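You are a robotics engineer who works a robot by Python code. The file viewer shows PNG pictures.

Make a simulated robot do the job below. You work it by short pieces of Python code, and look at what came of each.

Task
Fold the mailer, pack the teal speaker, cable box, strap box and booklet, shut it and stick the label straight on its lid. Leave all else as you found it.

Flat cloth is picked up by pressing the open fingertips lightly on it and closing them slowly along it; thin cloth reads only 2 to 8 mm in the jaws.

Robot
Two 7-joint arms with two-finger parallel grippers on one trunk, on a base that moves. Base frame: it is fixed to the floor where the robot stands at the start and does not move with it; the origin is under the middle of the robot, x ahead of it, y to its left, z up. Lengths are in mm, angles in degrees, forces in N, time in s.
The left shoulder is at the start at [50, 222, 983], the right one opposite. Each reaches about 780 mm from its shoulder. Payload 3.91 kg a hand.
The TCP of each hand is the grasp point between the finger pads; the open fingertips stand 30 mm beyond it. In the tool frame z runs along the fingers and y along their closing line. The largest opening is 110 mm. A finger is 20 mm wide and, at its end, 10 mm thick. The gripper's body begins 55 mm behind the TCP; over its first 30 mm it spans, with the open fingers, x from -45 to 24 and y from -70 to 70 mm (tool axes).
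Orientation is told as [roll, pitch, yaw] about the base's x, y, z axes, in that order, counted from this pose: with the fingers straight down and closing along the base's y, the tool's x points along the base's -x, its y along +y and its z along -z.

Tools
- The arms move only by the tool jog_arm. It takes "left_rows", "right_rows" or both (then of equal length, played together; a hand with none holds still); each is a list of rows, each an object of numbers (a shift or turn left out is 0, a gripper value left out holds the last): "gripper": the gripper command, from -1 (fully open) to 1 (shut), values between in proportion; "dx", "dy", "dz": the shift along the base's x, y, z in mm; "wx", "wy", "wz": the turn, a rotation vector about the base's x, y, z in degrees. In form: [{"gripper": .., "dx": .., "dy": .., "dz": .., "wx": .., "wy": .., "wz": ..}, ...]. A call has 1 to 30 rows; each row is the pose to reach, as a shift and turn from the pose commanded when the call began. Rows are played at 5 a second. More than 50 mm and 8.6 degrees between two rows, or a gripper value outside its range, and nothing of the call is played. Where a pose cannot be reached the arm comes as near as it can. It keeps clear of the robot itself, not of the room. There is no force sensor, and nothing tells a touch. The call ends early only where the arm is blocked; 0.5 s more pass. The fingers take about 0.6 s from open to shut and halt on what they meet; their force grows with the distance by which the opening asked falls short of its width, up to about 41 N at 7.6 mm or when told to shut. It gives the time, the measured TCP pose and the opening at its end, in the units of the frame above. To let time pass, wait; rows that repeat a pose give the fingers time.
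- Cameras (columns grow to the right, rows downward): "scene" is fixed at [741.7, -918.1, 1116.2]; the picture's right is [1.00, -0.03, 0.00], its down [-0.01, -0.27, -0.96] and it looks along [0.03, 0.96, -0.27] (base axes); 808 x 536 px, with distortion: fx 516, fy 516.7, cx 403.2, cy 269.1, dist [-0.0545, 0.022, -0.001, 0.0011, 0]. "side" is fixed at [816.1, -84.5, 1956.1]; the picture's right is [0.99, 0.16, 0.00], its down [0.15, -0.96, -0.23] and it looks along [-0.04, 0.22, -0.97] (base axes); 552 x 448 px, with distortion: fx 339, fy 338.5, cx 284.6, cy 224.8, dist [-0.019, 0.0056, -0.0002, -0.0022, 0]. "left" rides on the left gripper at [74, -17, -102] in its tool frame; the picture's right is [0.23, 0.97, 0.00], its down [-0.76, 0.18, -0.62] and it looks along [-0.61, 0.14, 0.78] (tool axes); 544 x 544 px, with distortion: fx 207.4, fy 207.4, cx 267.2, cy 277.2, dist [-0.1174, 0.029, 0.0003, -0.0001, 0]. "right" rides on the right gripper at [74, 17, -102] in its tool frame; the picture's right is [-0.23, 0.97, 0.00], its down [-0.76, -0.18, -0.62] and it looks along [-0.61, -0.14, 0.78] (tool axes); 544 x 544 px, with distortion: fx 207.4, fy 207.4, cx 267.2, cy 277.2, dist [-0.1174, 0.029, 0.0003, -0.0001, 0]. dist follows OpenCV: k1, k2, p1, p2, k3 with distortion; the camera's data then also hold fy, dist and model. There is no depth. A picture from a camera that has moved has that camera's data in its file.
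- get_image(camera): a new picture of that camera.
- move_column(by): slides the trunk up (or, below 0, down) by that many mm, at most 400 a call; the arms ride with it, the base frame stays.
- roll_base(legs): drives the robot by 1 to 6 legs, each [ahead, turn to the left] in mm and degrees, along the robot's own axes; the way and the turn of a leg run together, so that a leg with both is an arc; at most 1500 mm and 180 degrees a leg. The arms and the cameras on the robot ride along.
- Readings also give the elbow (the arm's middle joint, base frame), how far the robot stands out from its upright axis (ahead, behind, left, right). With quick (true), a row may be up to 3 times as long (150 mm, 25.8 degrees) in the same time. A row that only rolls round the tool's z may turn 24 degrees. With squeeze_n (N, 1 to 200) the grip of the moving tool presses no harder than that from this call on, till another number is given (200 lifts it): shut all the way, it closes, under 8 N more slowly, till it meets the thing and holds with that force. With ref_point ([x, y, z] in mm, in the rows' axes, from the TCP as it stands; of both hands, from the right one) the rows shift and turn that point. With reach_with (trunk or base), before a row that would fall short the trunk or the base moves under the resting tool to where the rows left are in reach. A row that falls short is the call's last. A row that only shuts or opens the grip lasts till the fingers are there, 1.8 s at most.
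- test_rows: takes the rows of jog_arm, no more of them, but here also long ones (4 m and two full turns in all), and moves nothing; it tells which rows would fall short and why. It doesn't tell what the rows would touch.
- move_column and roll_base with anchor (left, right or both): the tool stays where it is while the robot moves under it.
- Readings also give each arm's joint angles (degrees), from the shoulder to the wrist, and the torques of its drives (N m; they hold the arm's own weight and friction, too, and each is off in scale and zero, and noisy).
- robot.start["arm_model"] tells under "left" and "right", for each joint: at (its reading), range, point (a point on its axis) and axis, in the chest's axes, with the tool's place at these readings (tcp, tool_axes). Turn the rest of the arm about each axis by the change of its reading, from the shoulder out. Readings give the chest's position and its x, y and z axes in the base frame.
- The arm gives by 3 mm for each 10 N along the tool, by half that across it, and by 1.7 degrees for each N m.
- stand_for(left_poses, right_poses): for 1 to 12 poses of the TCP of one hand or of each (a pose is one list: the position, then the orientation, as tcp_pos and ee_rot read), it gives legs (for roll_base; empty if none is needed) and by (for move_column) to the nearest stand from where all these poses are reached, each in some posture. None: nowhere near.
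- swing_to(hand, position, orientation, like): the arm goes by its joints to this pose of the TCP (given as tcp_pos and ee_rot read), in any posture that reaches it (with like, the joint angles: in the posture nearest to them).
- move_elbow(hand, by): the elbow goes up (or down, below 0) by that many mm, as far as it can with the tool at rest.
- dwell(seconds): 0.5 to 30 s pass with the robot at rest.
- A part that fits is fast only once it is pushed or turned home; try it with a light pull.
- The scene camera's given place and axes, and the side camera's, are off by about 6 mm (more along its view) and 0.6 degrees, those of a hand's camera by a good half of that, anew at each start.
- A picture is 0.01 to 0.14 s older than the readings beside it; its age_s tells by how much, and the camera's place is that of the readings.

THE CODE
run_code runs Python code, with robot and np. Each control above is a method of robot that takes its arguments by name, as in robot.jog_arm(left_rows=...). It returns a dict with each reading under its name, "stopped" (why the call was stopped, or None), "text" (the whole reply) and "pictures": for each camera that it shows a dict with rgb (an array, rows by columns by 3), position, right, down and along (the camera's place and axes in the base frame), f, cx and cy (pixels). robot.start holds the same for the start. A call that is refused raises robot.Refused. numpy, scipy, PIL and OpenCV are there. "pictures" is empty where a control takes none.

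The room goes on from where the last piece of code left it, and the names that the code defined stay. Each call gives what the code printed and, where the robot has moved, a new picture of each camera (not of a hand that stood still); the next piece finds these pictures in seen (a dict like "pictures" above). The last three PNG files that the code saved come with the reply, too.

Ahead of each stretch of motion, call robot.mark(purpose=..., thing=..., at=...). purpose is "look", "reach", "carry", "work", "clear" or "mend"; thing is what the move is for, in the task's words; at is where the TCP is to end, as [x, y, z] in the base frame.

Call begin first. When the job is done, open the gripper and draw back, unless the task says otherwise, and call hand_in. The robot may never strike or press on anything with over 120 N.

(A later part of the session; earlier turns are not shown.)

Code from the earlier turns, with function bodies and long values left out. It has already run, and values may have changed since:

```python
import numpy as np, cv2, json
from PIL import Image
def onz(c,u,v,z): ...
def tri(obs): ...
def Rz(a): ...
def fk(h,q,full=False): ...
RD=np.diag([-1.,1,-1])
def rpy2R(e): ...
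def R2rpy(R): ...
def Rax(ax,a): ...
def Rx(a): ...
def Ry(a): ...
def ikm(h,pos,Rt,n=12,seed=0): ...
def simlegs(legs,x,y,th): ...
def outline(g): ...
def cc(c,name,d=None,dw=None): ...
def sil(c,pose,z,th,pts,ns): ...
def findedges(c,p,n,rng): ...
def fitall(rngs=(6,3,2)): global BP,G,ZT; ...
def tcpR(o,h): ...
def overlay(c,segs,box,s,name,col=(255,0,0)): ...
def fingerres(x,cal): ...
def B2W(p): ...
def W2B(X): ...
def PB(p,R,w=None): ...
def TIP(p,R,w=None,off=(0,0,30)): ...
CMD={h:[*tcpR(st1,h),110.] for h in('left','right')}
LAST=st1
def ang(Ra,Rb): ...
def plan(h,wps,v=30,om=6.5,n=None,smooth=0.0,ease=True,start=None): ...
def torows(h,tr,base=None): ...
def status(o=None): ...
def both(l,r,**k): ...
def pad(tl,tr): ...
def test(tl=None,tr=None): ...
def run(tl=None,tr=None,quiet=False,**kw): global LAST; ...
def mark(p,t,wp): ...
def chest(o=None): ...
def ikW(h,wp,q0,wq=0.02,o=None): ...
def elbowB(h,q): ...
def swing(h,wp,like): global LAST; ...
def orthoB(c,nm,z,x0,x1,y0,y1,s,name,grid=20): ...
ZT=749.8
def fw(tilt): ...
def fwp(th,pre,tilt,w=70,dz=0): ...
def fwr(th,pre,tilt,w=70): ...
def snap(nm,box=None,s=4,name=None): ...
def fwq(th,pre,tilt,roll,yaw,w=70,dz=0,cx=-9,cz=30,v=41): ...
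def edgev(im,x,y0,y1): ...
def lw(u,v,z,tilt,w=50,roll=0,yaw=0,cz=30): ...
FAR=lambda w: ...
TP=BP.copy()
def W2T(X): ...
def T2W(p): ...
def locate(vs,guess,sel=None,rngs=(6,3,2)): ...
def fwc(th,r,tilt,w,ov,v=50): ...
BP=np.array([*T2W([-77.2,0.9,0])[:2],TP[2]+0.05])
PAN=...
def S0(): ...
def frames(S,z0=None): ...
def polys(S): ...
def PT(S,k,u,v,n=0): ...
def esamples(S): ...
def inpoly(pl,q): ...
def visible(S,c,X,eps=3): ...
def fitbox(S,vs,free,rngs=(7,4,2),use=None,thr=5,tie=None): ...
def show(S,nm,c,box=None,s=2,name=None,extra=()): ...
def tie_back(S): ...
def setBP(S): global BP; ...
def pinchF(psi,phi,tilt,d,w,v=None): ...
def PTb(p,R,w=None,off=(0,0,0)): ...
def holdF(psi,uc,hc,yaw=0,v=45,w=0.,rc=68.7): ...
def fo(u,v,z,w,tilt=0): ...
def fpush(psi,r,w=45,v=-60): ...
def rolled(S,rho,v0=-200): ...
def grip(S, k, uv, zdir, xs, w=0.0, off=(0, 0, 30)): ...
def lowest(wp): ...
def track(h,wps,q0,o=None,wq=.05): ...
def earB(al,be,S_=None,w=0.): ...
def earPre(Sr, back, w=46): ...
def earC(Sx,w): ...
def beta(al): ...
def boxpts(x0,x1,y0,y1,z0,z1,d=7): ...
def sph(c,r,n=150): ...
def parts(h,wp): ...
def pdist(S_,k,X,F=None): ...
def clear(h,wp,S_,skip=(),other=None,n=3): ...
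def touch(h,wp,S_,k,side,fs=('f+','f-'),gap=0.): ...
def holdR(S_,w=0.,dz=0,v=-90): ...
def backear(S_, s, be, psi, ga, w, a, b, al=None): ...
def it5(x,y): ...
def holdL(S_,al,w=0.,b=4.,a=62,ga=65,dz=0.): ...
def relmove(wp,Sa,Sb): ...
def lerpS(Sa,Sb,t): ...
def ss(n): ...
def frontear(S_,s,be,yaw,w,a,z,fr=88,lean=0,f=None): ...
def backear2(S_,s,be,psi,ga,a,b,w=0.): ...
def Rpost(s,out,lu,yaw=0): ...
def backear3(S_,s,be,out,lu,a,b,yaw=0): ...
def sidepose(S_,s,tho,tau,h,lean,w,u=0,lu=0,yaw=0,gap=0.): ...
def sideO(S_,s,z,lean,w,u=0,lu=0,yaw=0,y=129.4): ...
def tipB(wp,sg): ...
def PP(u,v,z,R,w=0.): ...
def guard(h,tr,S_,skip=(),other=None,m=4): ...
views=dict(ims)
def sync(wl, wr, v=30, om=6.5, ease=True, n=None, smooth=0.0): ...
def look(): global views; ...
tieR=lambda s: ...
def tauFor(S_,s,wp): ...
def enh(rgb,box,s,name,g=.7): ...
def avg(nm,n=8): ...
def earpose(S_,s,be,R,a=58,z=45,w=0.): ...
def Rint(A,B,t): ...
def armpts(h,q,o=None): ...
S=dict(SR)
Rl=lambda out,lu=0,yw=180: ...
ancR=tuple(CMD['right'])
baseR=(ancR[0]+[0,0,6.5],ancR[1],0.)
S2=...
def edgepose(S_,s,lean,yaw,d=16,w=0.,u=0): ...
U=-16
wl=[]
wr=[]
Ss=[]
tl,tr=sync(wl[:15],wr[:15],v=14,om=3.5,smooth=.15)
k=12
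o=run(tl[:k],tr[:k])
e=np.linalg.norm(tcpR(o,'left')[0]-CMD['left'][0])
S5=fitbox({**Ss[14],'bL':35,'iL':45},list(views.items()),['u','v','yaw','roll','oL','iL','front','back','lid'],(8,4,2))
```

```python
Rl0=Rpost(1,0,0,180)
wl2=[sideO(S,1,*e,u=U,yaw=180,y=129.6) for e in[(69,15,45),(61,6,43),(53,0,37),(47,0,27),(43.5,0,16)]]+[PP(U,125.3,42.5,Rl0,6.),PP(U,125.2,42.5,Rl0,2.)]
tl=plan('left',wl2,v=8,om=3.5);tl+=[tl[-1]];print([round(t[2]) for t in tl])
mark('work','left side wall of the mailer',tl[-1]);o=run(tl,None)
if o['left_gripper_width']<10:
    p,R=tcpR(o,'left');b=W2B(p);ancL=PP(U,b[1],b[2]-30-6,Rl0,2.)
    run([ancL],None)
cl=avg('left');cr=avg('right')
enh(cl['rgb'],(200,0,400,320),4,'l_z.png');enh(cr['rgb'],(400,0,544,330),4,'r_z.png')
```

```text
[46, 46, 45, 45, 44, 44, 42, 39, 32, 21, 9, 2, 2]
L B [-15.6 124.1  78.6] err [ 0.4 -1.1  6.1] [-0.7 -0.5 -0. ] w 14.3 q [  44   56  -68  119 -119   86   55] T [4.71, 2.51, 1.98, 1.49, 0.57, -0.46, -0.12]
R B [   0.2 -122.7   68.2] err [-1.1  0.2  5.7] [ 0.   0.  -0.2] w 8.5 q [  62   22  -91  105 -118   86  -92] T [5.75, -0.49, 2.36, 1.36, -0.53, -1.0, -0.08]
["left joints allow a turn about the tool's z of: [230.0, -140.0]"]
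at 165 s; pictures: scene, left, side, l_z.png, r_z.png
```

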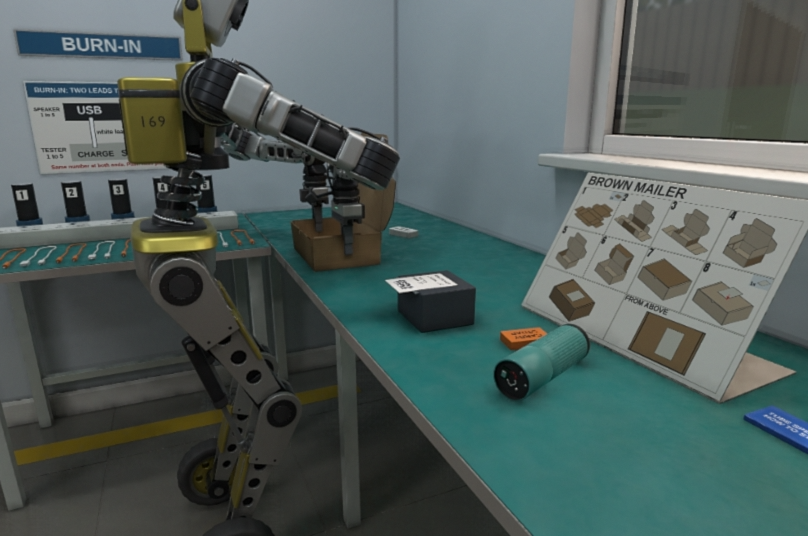

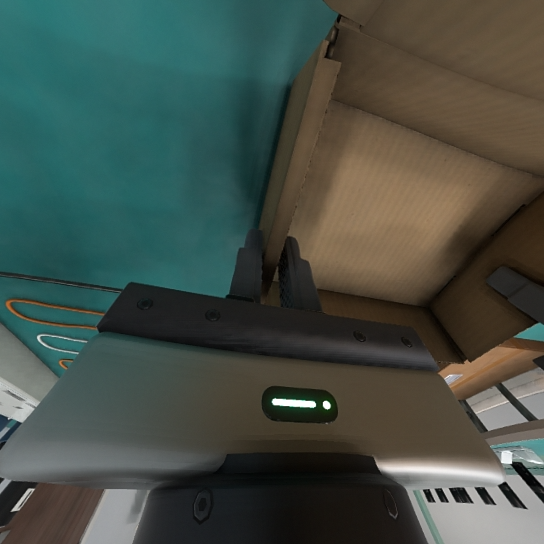

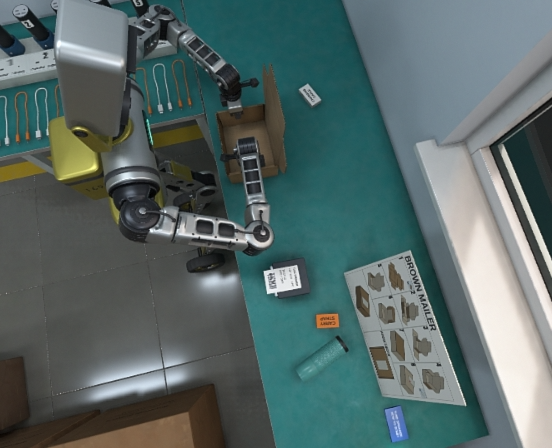

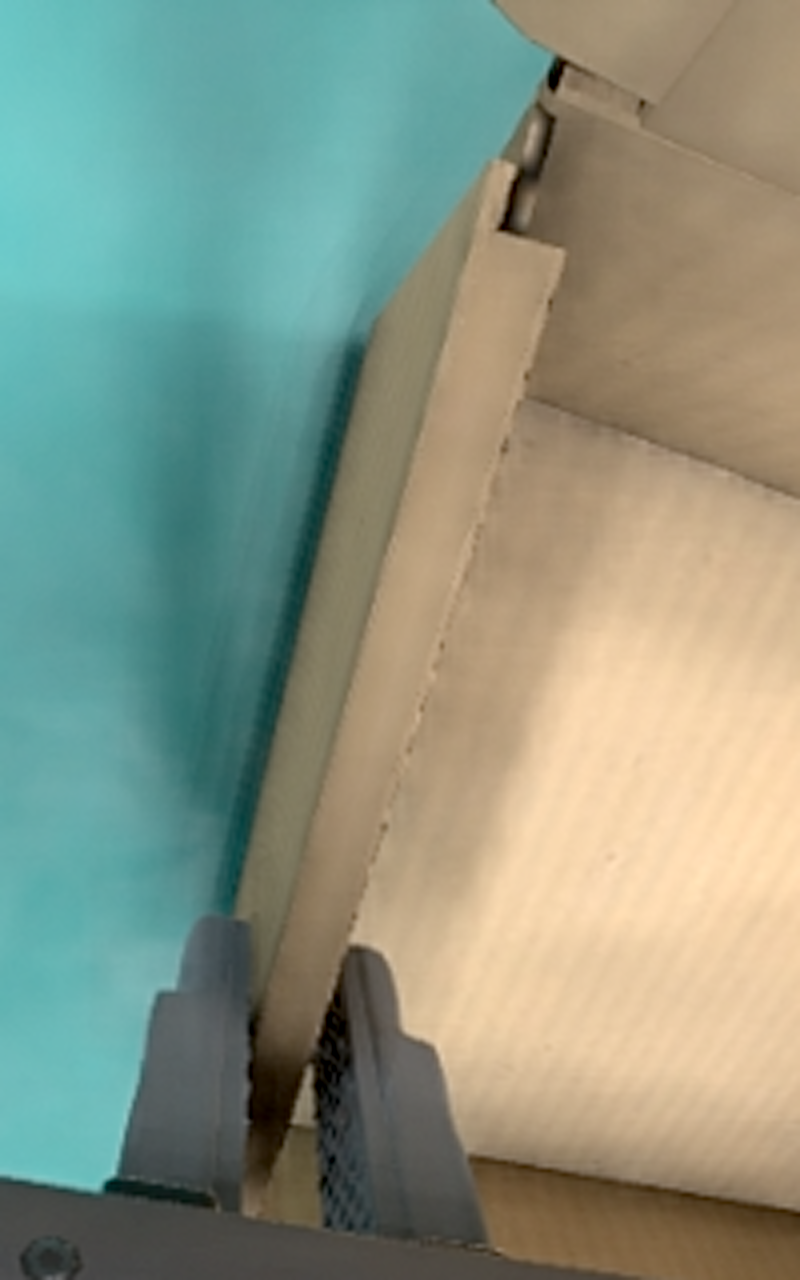

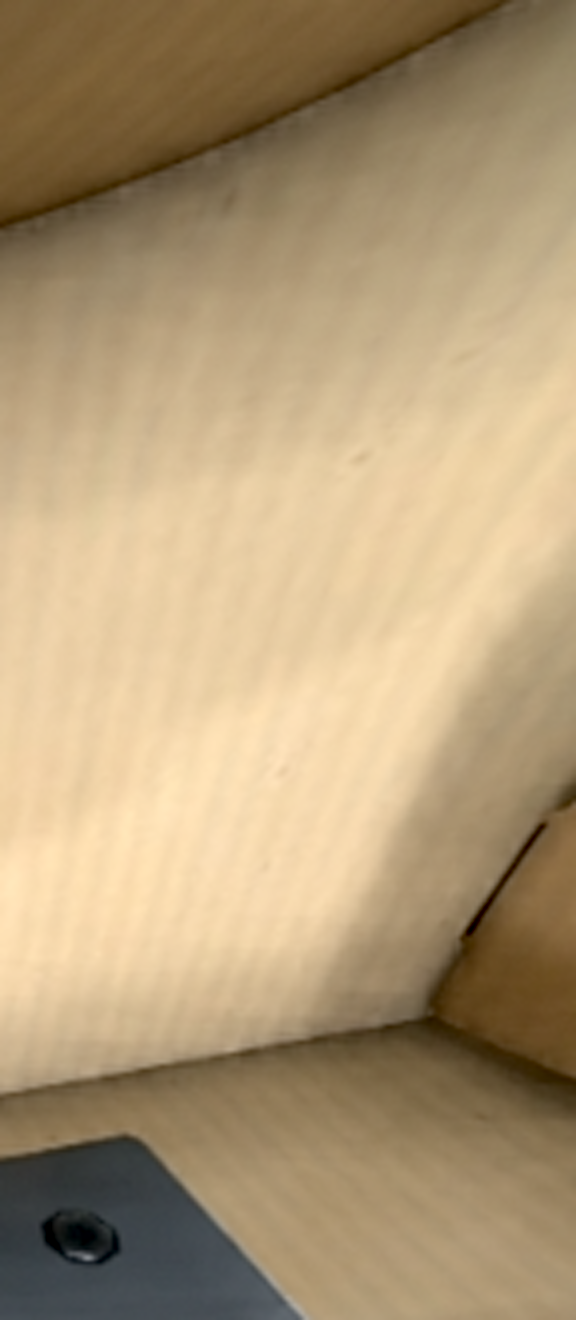

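```python
tl=[PP(U,126,48,Rl0,2.),PP(U,126.6,50,Rl0,2.),PP(U,126.6,50,Rl0,2.)]
mark('work','left side wall of the mailer',tl[-1]);o=run(tl,None)
if o['left_gripper_width']<10:
    p,R=tcpR(o,'left');b=W2B(p);ancL=PP(U,b[1],b[2]-30-7,Rl0,2.)
    run([ancL],None)
cl=avg('left');cr=avg('right')
enh(cl['rgb'],(200,0,400,320),4,'l_z.png');enh(cr['rgb'],(470,160,544,300),9,'r_z.png')
```

```text
L B [-15.9 126.7  79.7] err [ 0.1  0.1 -0.3] [-0.2 -0.5  0.1] w 8.8 q [  44   56  -68  119 -119   87   56] T [8.78, 2.18, 4.25, 3.78, 1.08, 0.03, -0.04]
R B [   0.3 -122.7   68.2] err [-1.   0.1  5.7] [-0.1  0.  -0.2] w 8.5 q [  62   22  -91  105 -118   87  -92] T [5.85, -1.19, 2.45, 0.61, -0.66, -1.14, -0.07]
["left joints allow a turn about the tool's z of: [230.0, -140.0]"]
L B [-16.  126.4  79.7] err [ 0.  -0.3  7. ] [ 0.1 -0.5  0.1] w 8.8 q [  44   56  -68  119 -120   87   56] T [4.27, 1.46, 1.5, 1.1, 0.61, -0.62, -0.15]
R B [   0.3 -122.7   68.2] err [-1.   0.1  5.7] [-0.1  0.  -0.2] w 8.5 q [  62   22  -91  105 -118   86  -92] T [5.47, -1.31, 2.52, 1.2, -0.45, -1.05, -0.11]
["left joints allow a turn about the tool's z of: [230.0, -140.0]"]
at 166 s; pictures: scene, left, side, l_z.png, r_z.png
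```

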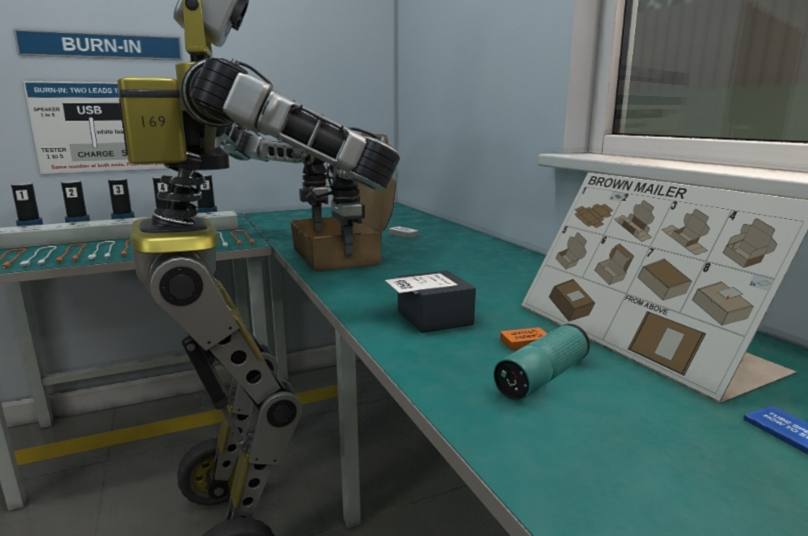

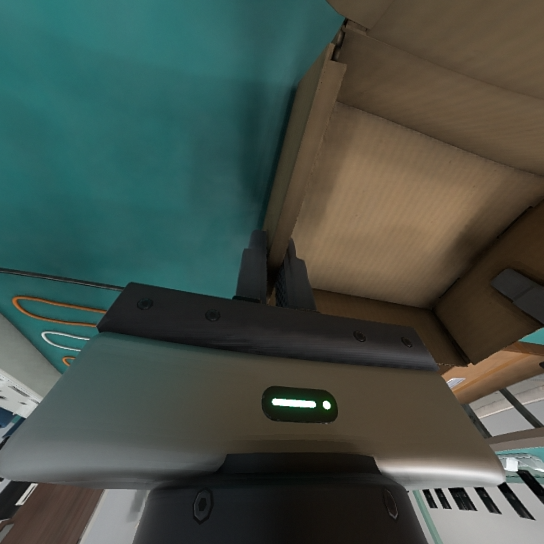

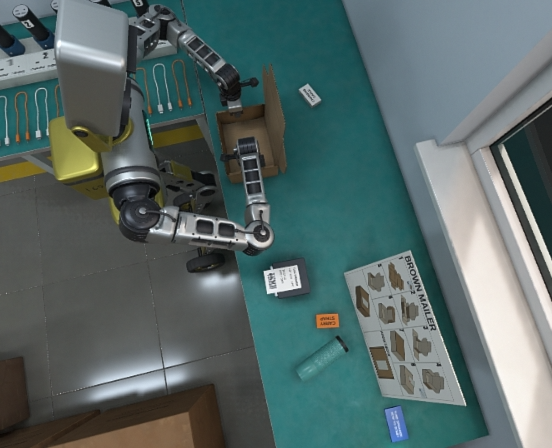

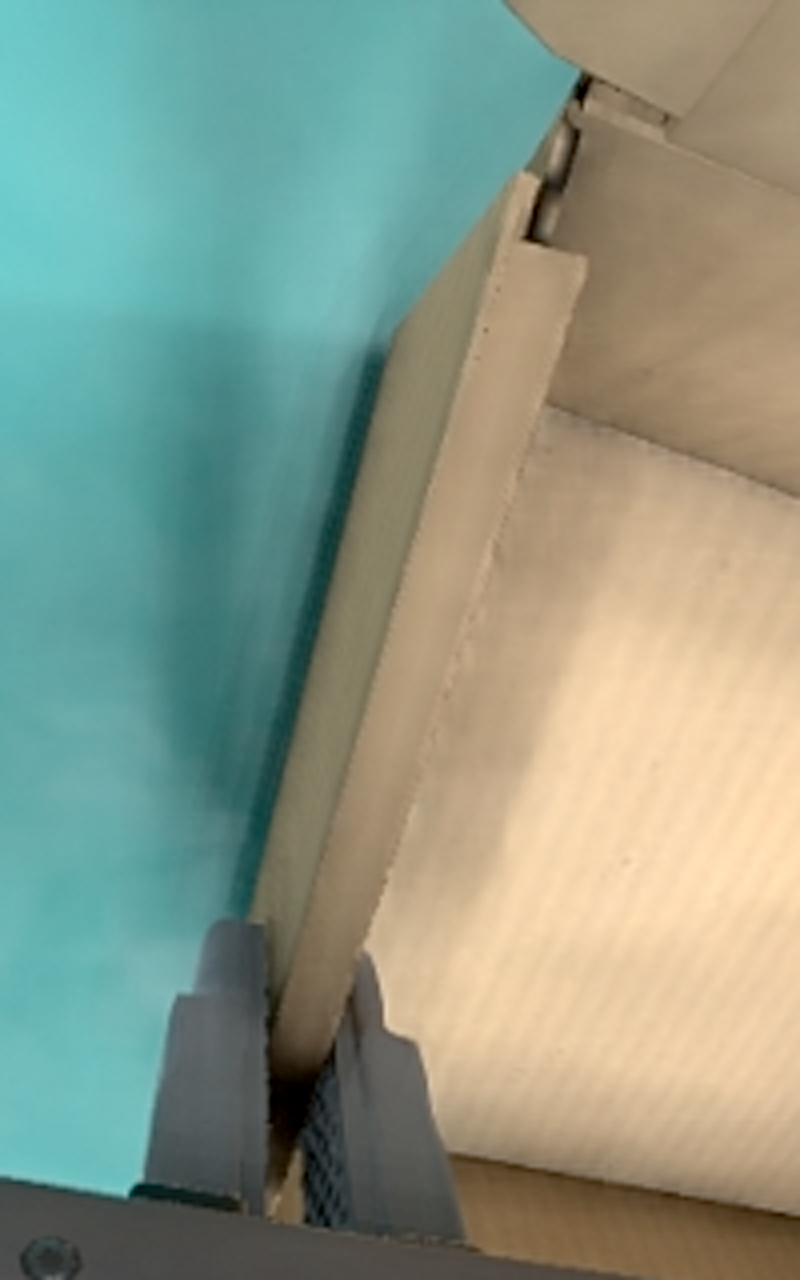

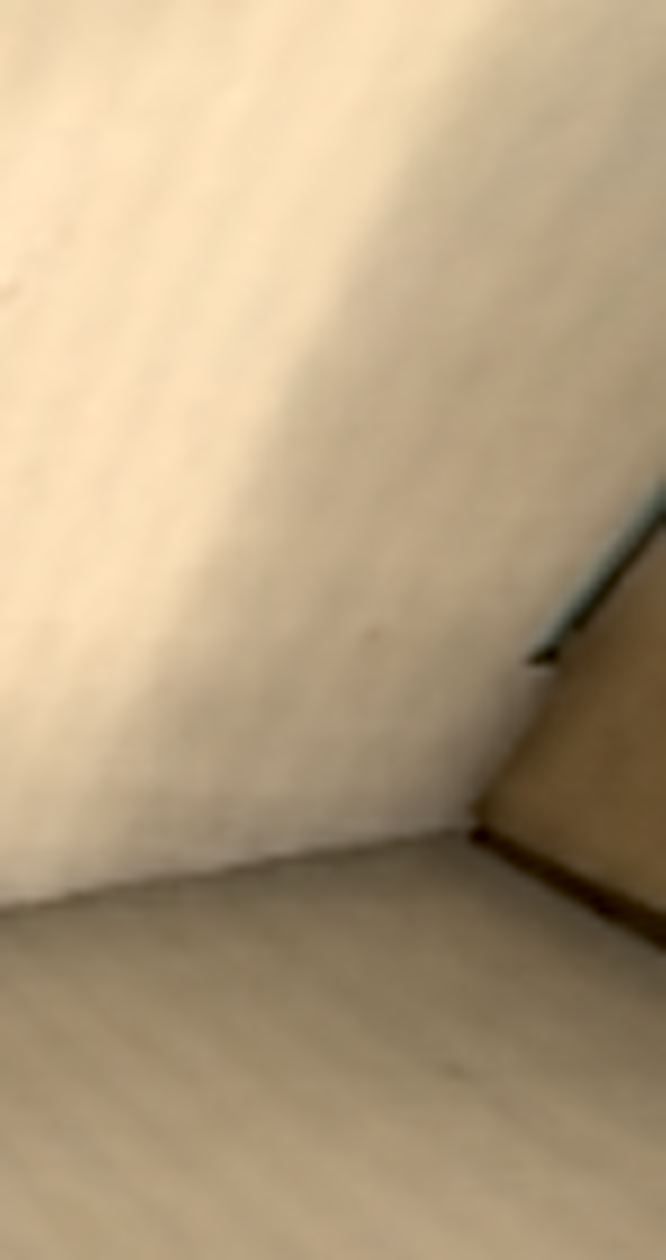

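```python
SC=avg('scene',10);SD=avg('side',10)
def gridcrop(rgb,box,s,name,step=10):
    x0,y0,x1,y1=box;a=cv2.resize(np.ascontiguousarray(rgb[y0:y1,x0:x1]).astype('f4'),None,fx=s,fy=s,interpolation=cv2.INTER_CUBIC);a=np.clip(a*1.25,0,255).astype('u1')
    for x in range((x0//step+1)*step,x1,step):
        X=int((x-x0+.5)*s);cv2.line(a,(X,0),(X,8),(255,255,0),1);cv2.putText(a,str(x),(X-14,22),0,.45,(255,255,0),1)
        for y in range((y0//step+1)*step,y1,step): cv2.circle(a,(X,int((y-y0+.5)*s)),1,(255,255,0),-1)
    for y in range((y0//step+1)*step,y1,step):
        Y=int((y-y0+.5)*s);cv2.putText(a,str(y),(2,Y+4),0,.45,(255,255,0),1)
    Image.fromarray(a).save(name)
gridcrop(SC['rgb'],(480,300,808,480),5,'a.png');gridcrop(SD['rgb'],(280,295,430,448),8,'b.png')
print(robot.start['stands out'],robot.start['chest position'],np.round(PAN['dL'][3],1).tolist(),np.round(PAN['tuck'][3],1).tolist())
gridcrop(SD['rgb'],(0,60,300,448),4,'c.png',20)
```

```text
[390.0, 293.0, 570.0, 519.0] [0.2, -1.4, 983.7] [[172.0, 117.0], [173.5, 126.0], [180.0, 141.0], [192.0, 156.0], [212.0, 174.0], [243.0, 191.5], [306.0, 191.5], [333.0, 117.0]] [[338.0, -113.0], [399.0, -113.0], [410.7, -108.2], [415.5, -96.5], [415.5, 96.5], [410.7, 108.2], [399.0, 113.0], [338.0, 113.0]]
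at 166 s; pictures: a.png, b.png, c.png
```

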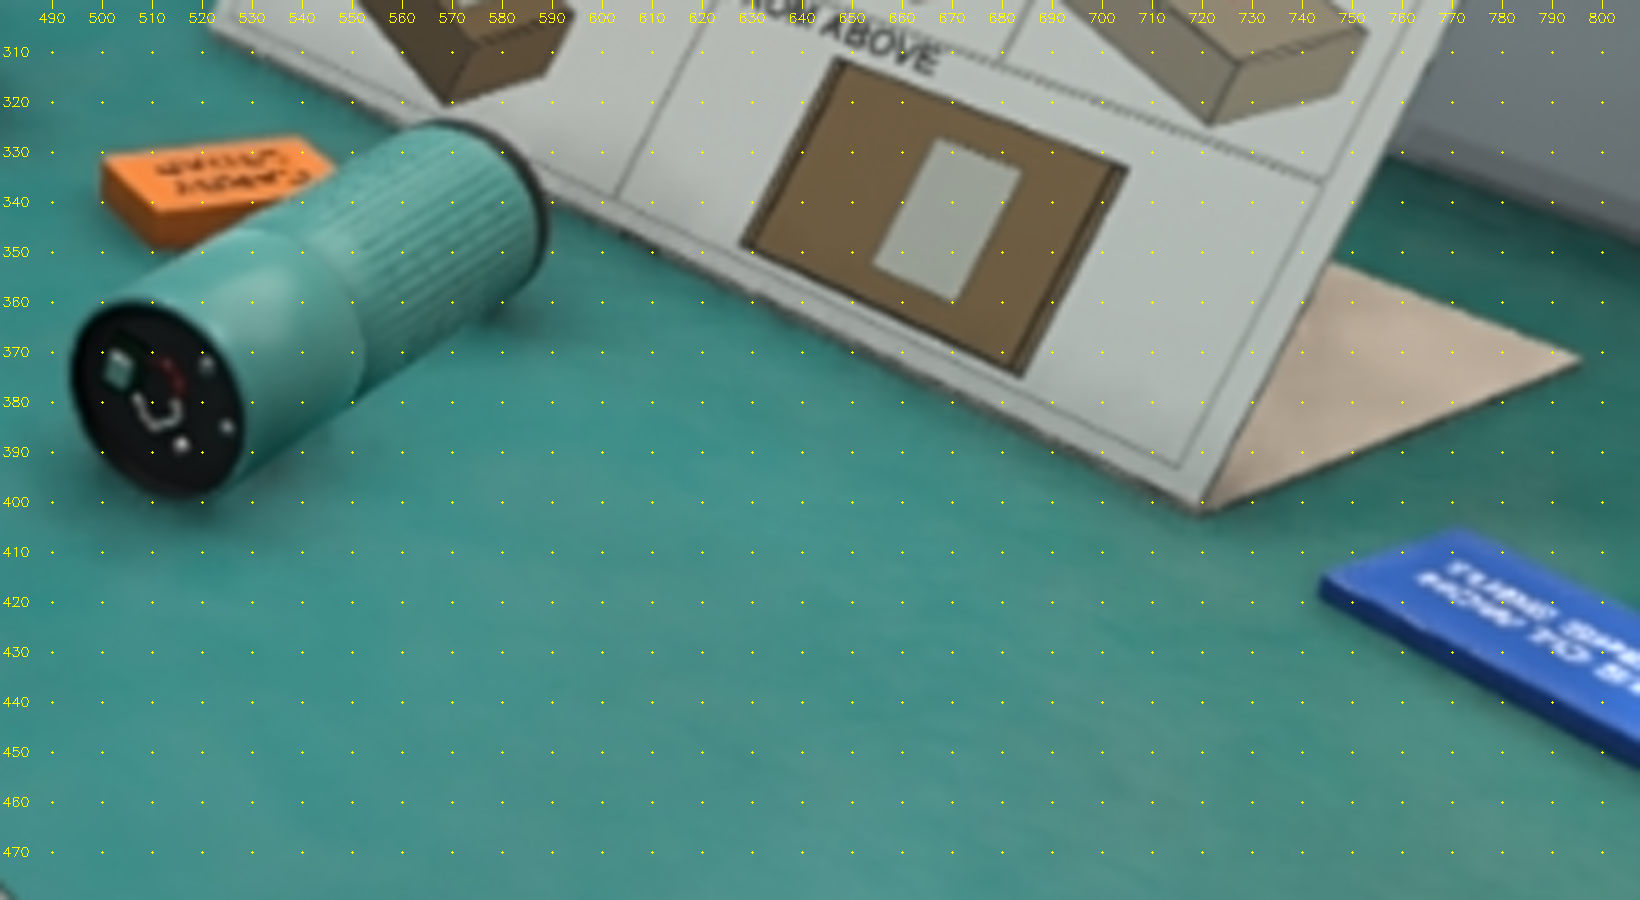

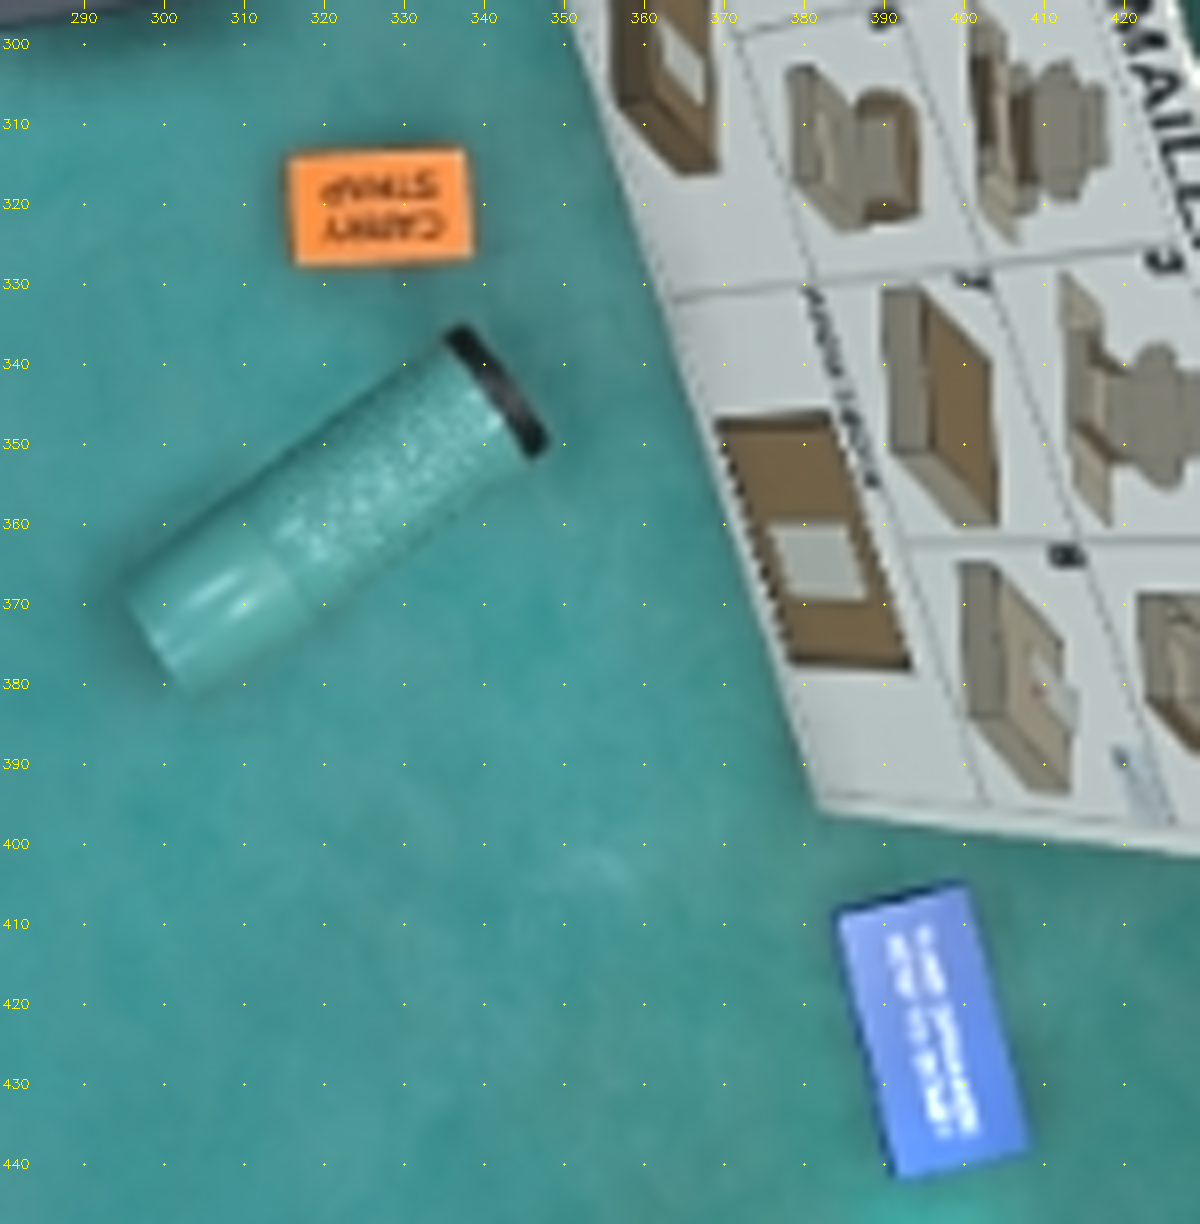

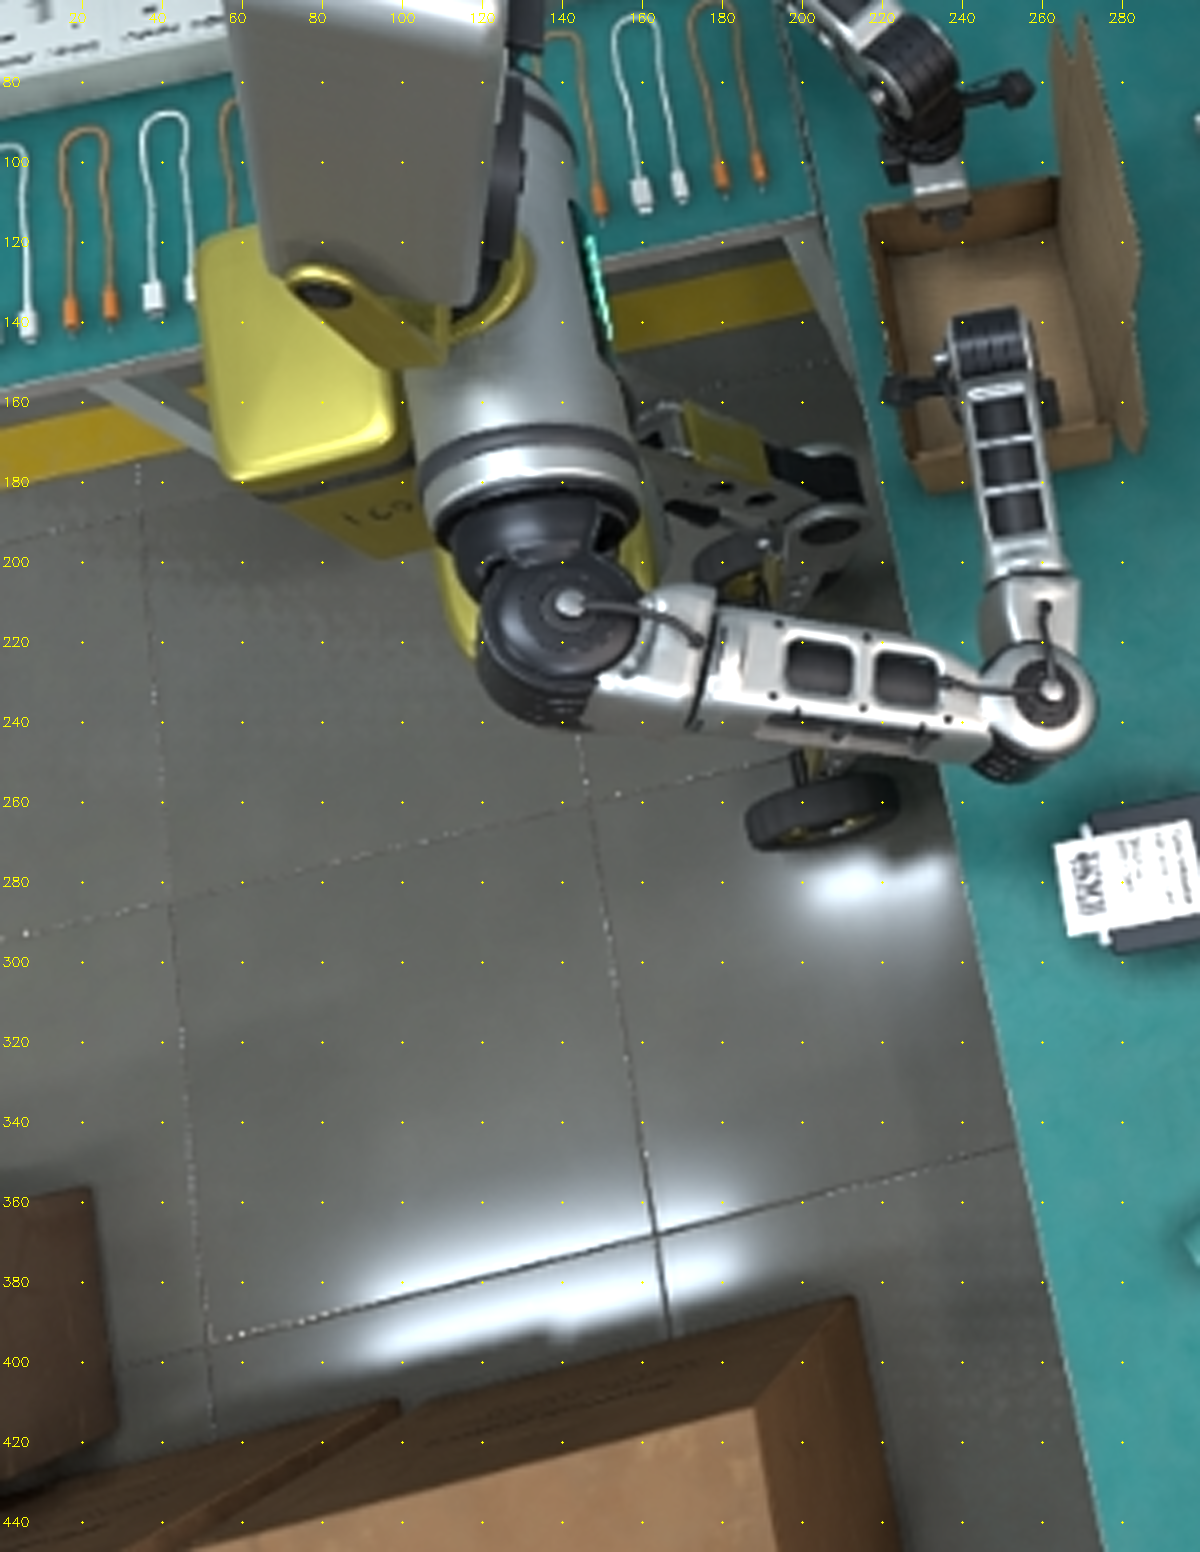

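```python
cs,cd=cc(SC,'scene'),cc(SD,'side')
def T3(a,b): X,e=tri([(cs,*a),(cd,*b)]);return W2T(X).round(1),np.round(e,1)
print('strap');
for a,b in[((500.2,331.2),(315.5,314.2)),((539.4,327.2),(337.6,313.2)),((511,342.2),(316.4,327.8))]: print(T3(a,b))
print('bottom',W2T(onz(cs,500.2,339,ZT)).round(1),W2T(onz(cs,511,349.5,ZT)).round(1))
print('booklet')
for a,b in[((743.8,414.6),(384.3,409.0)),((771.5,405.2),(400.3,405.0))]: print(T3(a,b))
print('bottom',W2T(onz(cs,743.8,419,ZT)).round(1),[W2T(onz(cd,*p,ZT+7)).round(1) for p in[(384.3,409),(400.3,405),(408,438.4),(392,442)]])
print('speaker',T3((511.2,379.6),(298.5,375.3)),W2T(onz(cd,343,342.5,ZT+30)).round(1))
print('card',T3((719.5,402.5),(381.8,396)),W2T(onz(cs,795.5,371,ZT)).round(1),W2T(onz(cs,521,306,ZT)).round(1))
print('carton',[W2T(onz(cd,*p,0)).round() for p in[(213,384),(100,410),(22,356)]],'wheel',[W2T(onz(cd,*p,110)).round() for p in[(186,268),(224,257)]])
gridcrop(SC['rgb'],(375,210,435,250),16,'a.png',5);gridcrop(SD['rgb'],(290,75,332,115),20,'b.png',5)
```

```text
strap
(array([   1.2, -564.1,   13.8]), array([0.4, 0.4]))
(array([  74.9, -578.5,   13.7]), array([0.2, 0.2]))
(array([  -7.3, -607.9,   12.9]), array([0., 0.]))
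bottom [   1.3 -566.1    0. ] [  -6.8 -608.7    0. ]
booklet
(array([ 142.8, -906.4,    5.5]), array([1.2, 1.2]))
(array([ 197.5, -908.1,    5.7]), array([0.6, 0.6]))
bottom [ 140.8 -907.3    0. ] [array([ 143.3, -906.9,    7. ]), array([ 197.6, -908.2,    7. ]), array([  191.9, -1008.2,     7. ]), array([  138.9, -1005.7,     7. ])]
speaker (array([-101.9, -736.5,   29.2]), array([0.6, 0.6])) [  65.  -672.6   30. ]
card (array([ 147.8, -869. ,    1.6]), array([0.2, 0.2])) [ 342.7 -858.6    0. ] [ 133.8 -448.3    0. ]
carton [array([-562., -825., -750.]), array([-1166.,  -812.,  -750.]), array([-1549.,  -443.,  -750.])] wheel [array([-567., -196., -640.]), array([-355., -186., -640.])]
at 166 s; pictures: a.png, b.png
```

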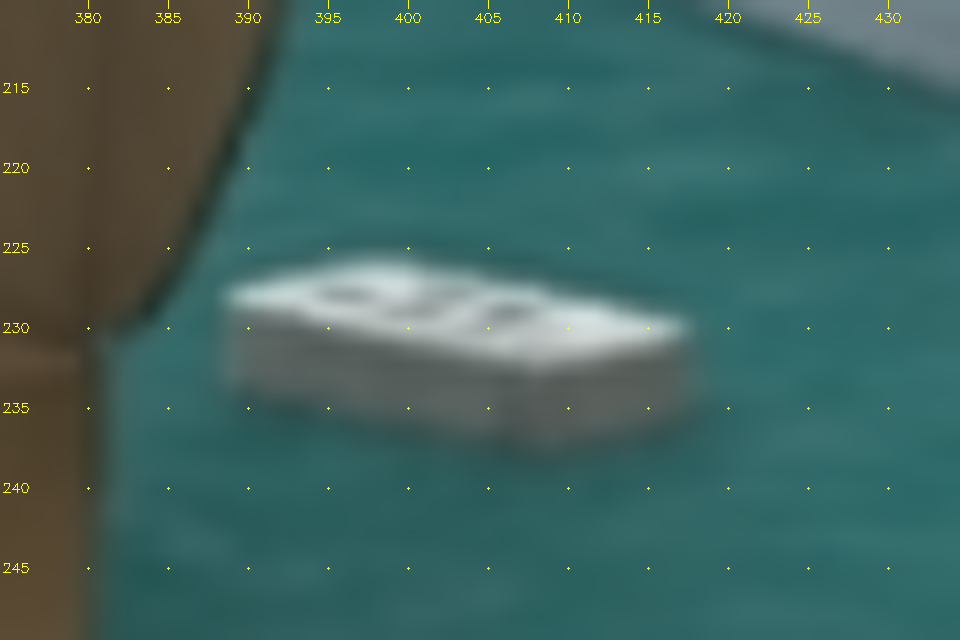

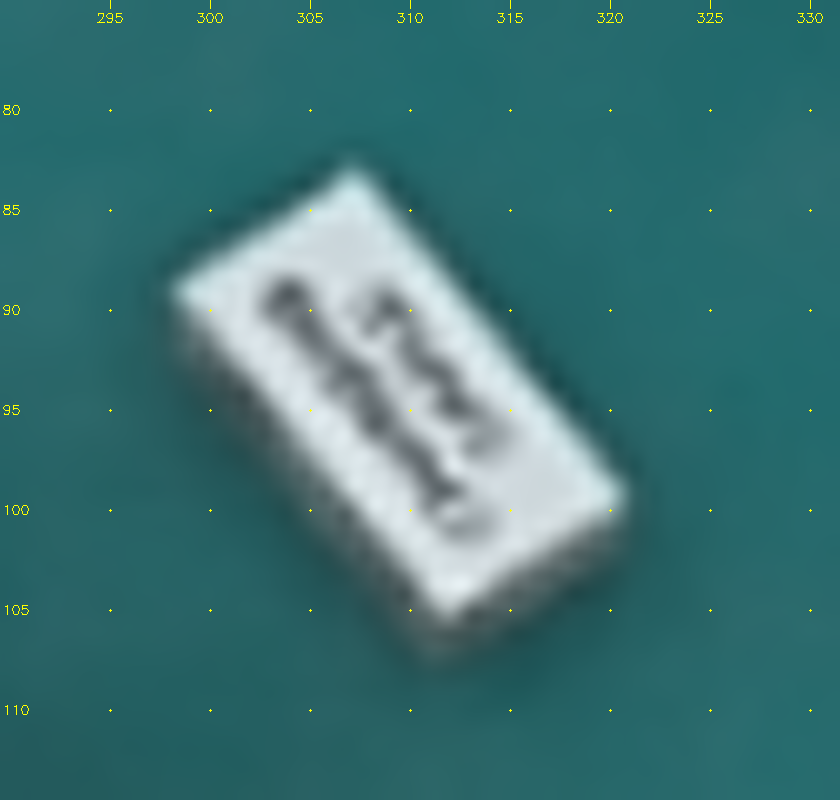

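```python
for a,b in[((388.3,228),(297.8,89)),((398.8,225.3),(307.2,82.6)),((418,229.7),(321.2,99.2)),((407.5,232.6),(311.9,105.7))]: print(T3(a,b))
G={'strap':dict(u=33.8,v=-593.2,yaw=-11,L=75,W=45,H=14),'book':dict(u=167.7,v=-957.2,yaw=87.3,L=100,W=54.5,H=6),'cable':dict(u=192,v=258,yaw=115,L=85,W=42,H=16),'spk':dict(u=-18.5,v=-704.5,yaw=21,L=179,W=58,H=58)}
def gpt(g,x,y,z): return T2W(np.array([g['u'],g['v'],0])+Rz(g['yaw'])@np.array([x,y,z],float))
def gsegs(k,g):
    a,b,h=g['L']/2,g['W']/2,g['H']
    if k=='spk':
        t=np.linspace(0,2*np.pi,25);return [[gpt(g,s*a,b*np.cos(x),b+b*np.sin(x)) for x in t] for s in(-1,1)]
    c4=[(-a,-b),(a,-b),(a,b),(-a,b),(-a,-b)]
    return [[gpt(g,x,y,z) for x,y in c4] for z in(0,h)]+[[gpt(g,x,y,0),gpt(g,x,y,h)] for x,y in c4[:4]]
P=[T3(a,b)[0] for a,b in[((388.3,228),(297.8,89)),((398.8,225.3),(307.2,82.6)),((418,229.7),(321.2,99.2)),((407.5,232.6),(311.9,105.7))]];P=np.array(P)
ax=(P[0]+P[1]-P[2]-P[3])/2;G['cable'].update(u=P[:,0].mean(),v=P[:,1].mean(),yaw=np.degrees(np.arctan2(ax[1],ax[0])),L=np.linalg.norm(ax),W=np.linalg.norm((P[1]+P[2]-P[0]-P[3])/2),H=P[:,2].mean());print(G['cable'])
sg=sum([gsegs(k,g) for k,g in G.items()],[])
cs['rgb']=np.clip(cs['rgb'],0,255).astype('u1');cd['rgb']=np.clip(cd['rgb'],0,255).astype('u1')
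overlay(cs,sg,(380,210,808,480),4,'a.png');overlay(cd,sg,(280,295,430,448),7,'b.png');
```

```text
(array([154.5, 291.5,  17.5]), array([0.6, 0.6]))
(array([198.8, 309.1,  19.5]), array([1.8, 1.8]))
(array([232.2, 226. ,  17.6]), array([0.5, 0.5]))
(array([188.2, 208.6,  15.4]), array([2., 2.]))
{'u': np.float64(193.425), 'v': np.float64(258.8), 'yaw': np.float64(112.00938951903694), 'L': np.float64(89.54664985358191), 'W': np.float64(47.53822146441746), 'H': np.float64(17.5)}
at 166 s; pictures: a.png, b.png
```

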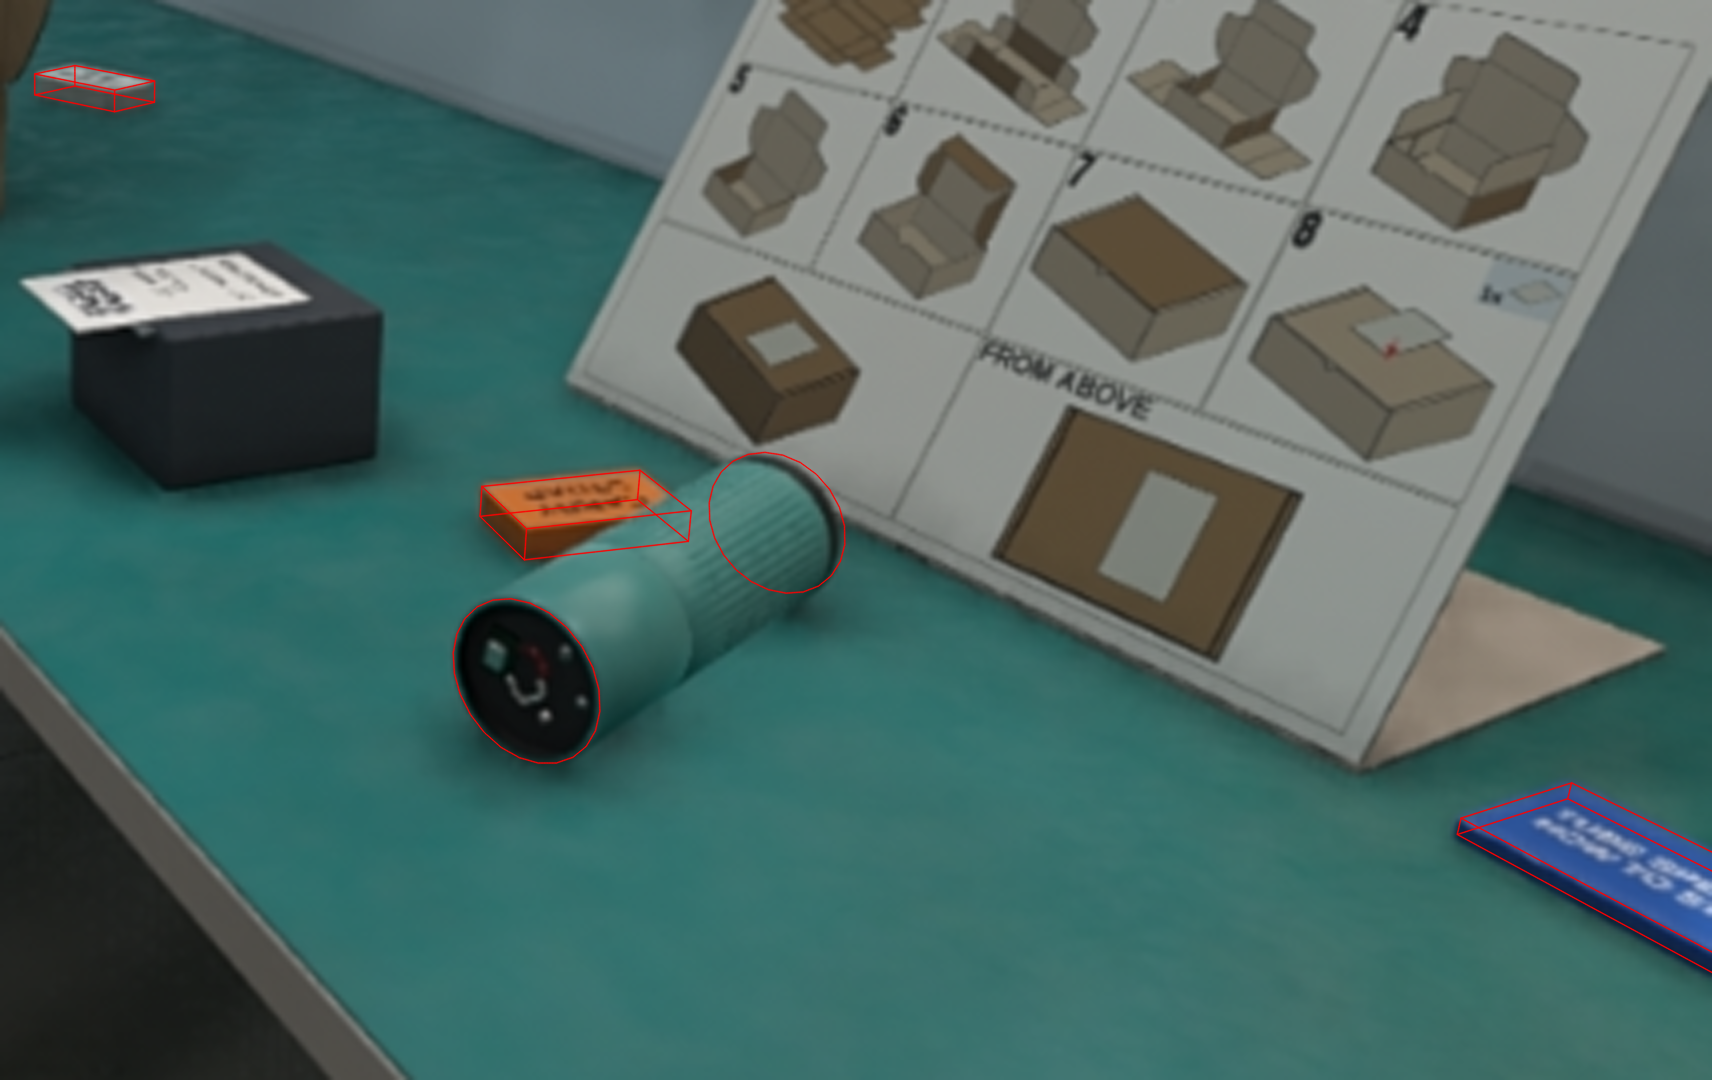

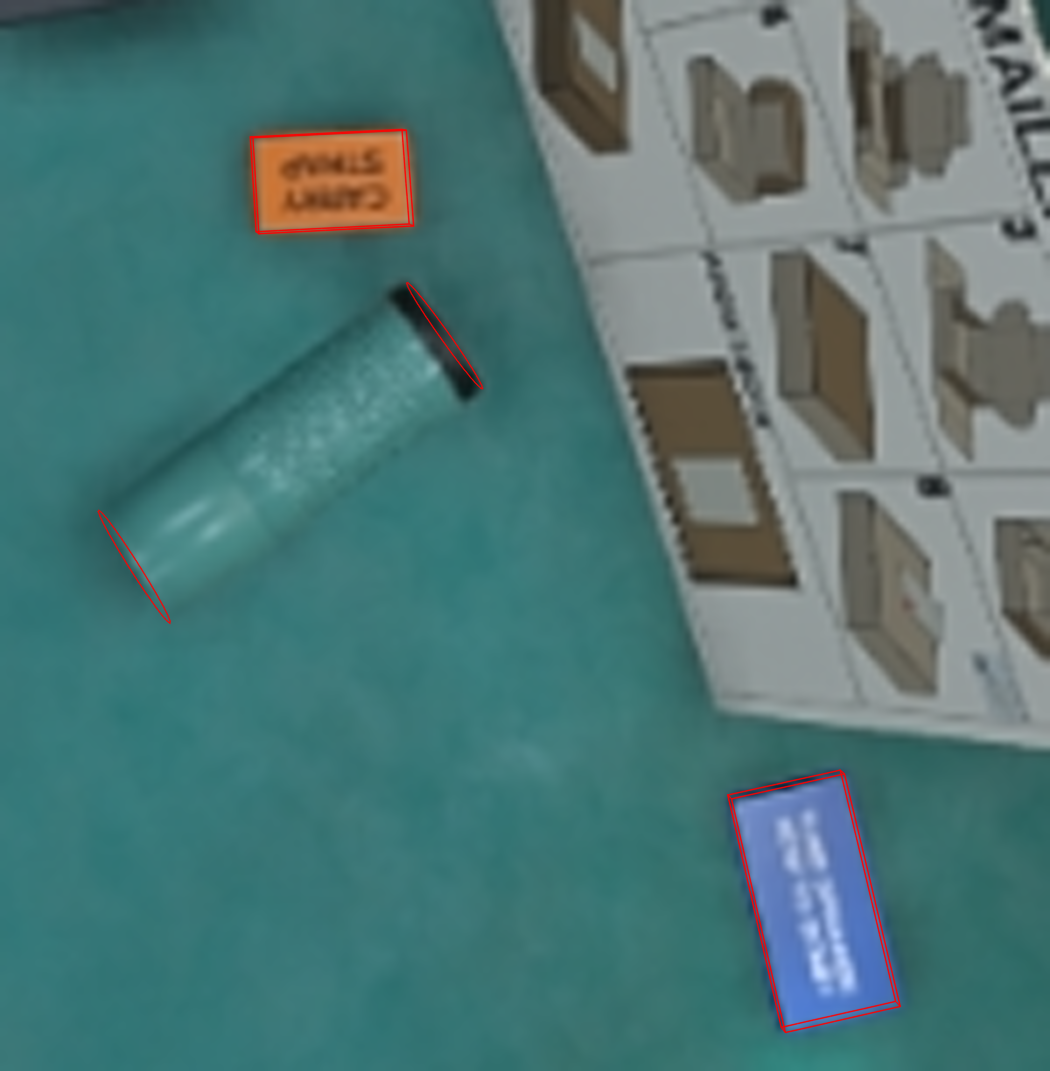

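```python
G['spk'].update(u=-19,v=-704.3,L=178,W=56,H=56,yaw=21.2)
def RT(yaw,lam=0,psi=0): # tool down, T-frame yaw; lam: wrist leans to the camera side, psi: wrist leans to +y (tool's left)
    return Rz(TP[2]+yaw)@Ry(-lam)@Rx(-psi)@RD
def TW(u,v,z,R,w=None,off=30): return (T2W([u,v,z])-R[:,2]*off,R,w)
qR=LAST['right_joint angles'];qL=LAST['left_joint angles']
def rep(h,wp,q0,tag=''):
    q,e=ikW(h,wp,q0,.03);cp,cR=chest();_,_,P,_=fk(h,q,True);print(tag,h,q.round(),round(e,1),'d',np.linalg.norm(P[5]-P[1]).round(),'elbow',W2T(cp+cR@P[3]).round(),'wrist',W2T(cp+cR@P[5]).round());return q
g=G['spk']
for lam,psi in[(0,15),(10,15),(20,15),(20,20),(10,20)]:
    R=RT(g['yaw'],lam,psi);rep('right',TW(g['u'],g['v'],28,R,80,off=18),[40,70,-70,50,-70,80,-130],f'spk {lam} {psi}')
for lam in(0,10,20):
    R=RT(90,lam,15);rep('right',TW(-20+38,-25,31,R,60,off=18),[62,22,-90,105,-118,87,0],f'spk place {lam}')
g=G['strap']
for lam in(0,8,15): rep('right',TW(g['u'],g['v'],4,RT(g['yaw'],lam)),[40,70,-70,50,-70,80,-130],f'strap {lam}')
rep('right',TW(-58,-70,7,RT(90,5)),[62,22,-90,105,-118,87,0],'strap place')
g=G['cable']
for lam in(12,16,20):
  for yw,sg,q7 in((g['yaw']-90,1,-100),(g['yaw']+90,-1,80)): rep('left',TW(g['u'],g['v'],5,RT(yw,sg*lam)),[60,50,-70,50,-100,80,q7],f'cable {lam} {yw:.0f}')
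for yw,sg,q7 in((0,1,-100),(180,-1,80)): rep('left',TW(-58,20,7,RT(yw,sg*10)),[50,40,-70,110,-120,80,q7],'cable place')
```

```text
spk 0 15 right [  90.   69. -146.   63. -109.   29. -171.] 70.4 d 519.0 elbow [-263. -501.  403.] wrist [ -77. -583.  199.]
spk 10 15 right [  90.   73. -146.   64. -109.   19. -171.] 63.6 d 518.0 elbow [-281. -508.  403.] wrist [-100. -599.  197.]
spk 20 15 right [  89.   76. -146.   64. -108.    8. -171.] 58.1 d 518.0 elbow [-296. -514.  401.] wrist [-126. -615.  190.]
spk 20 20 right [  89.   75. -146.   63. -108.    8. -171.] 41.7 d 521.0 elbow [-294. -513.  400.] wrist [-123. -617.  191.]
spk 10 20 right [  90.   72. -146.   63. -110.   19. -171.] 47.4 d 520.0 elbow [-279. -507.  402.] wrist [ -98. -601.  197.]
spk place 0 right [  32.    6.  -49.   88. -163.   95.  140.] 0.0 d 449.0 elbow [-217. -243.  175.] wrist [-36. -25. 232.]
spk place 10 right [  26.    7.  -40.   92. -161.   90.  135.] 0.0 d 435.0 elbow [-243. -248.  159.] wrist [-36. -60. 229.]
spk place 20 right [  21.    8.  -33.   94. -155.   84.  130.] 0.0 d 427.0 elbow [-264. -256.  149.] wrist [-36. -94. 220.]
strap 0 right [  66.   62.  -95.   50.  -90.   59. -171.] 40.9 d 547.0 elbow [-237. -479.  354.] wrist [  13. -549.  227.]
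strap 8 right [  64.   66.  -94.   56.  -90.   51. -171.] 29.2 d 537.0 elbow [-255. -490.  357.] wrist [  -8. -554.  223.]
strap 15 right [  62.   69.  -93.   60.  -90.   43. -171.] 20.5 d 527.0 elbow [-271. -499.  360.] wrist [ -28. -558.  216.]
strap place right [  23.   14.  -41.  100. -150.  104.  137.] 0.0 d 408.0 elbow [-259. -284.  156.] wrist [-58. -89. 226.]
cable 12 22 left [  69.    5.  -78.    9. -108.   60. -154.] 1.6 d 587.0 elbow [-123.  232.  318.] wrist [149. 242. 220.]
cable 12 202 left [  69.    5.  -78.    9. -108.   60.   26.] 1.6 d 587.0 elbow [-123.  232.  317.] wrist [149. 242. 220.]
cable 16 22 left [  67.   15.  -82.   29. -114.   59. -141.] 0.1 d 577.0 elbow [-133.  278.  309.] wrist [137. 236. 217.]
cable 16 202 left [  67.   15.  -82.   29. -114.   59.   39.] 0.1 d 577.0 elbow [-133.  279.  309.] wrist [137. 236. 217.]
cable 20 22 left [  66.   19.  -83.   39. -119.   57. -133.] 0.0 d 566.0 elbow [-140.  300.  306.] wrist [124. 231. 212.]
cable 20 202 left [  66.   19.  -83.   39. -119.   57.   47.] 0.0 d 566.0 elbow [-140.  300.  306.] wrist [124. 231. 212.]
cable place left [  52.   19.  -85.   99. -136.   86. -102.] 0.0 d 412.0 elbow [-175.  297.  245.] wrist [-96.  20. 224.]
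cable place left [  52.   19.  -85.   99. -136.   86.   78.] 0.0 d 412.0 elbow [-175.  297.  245.] wrist [-96.  20. 224.]
at 166 s; pictures: none, as the robot has not moved
```

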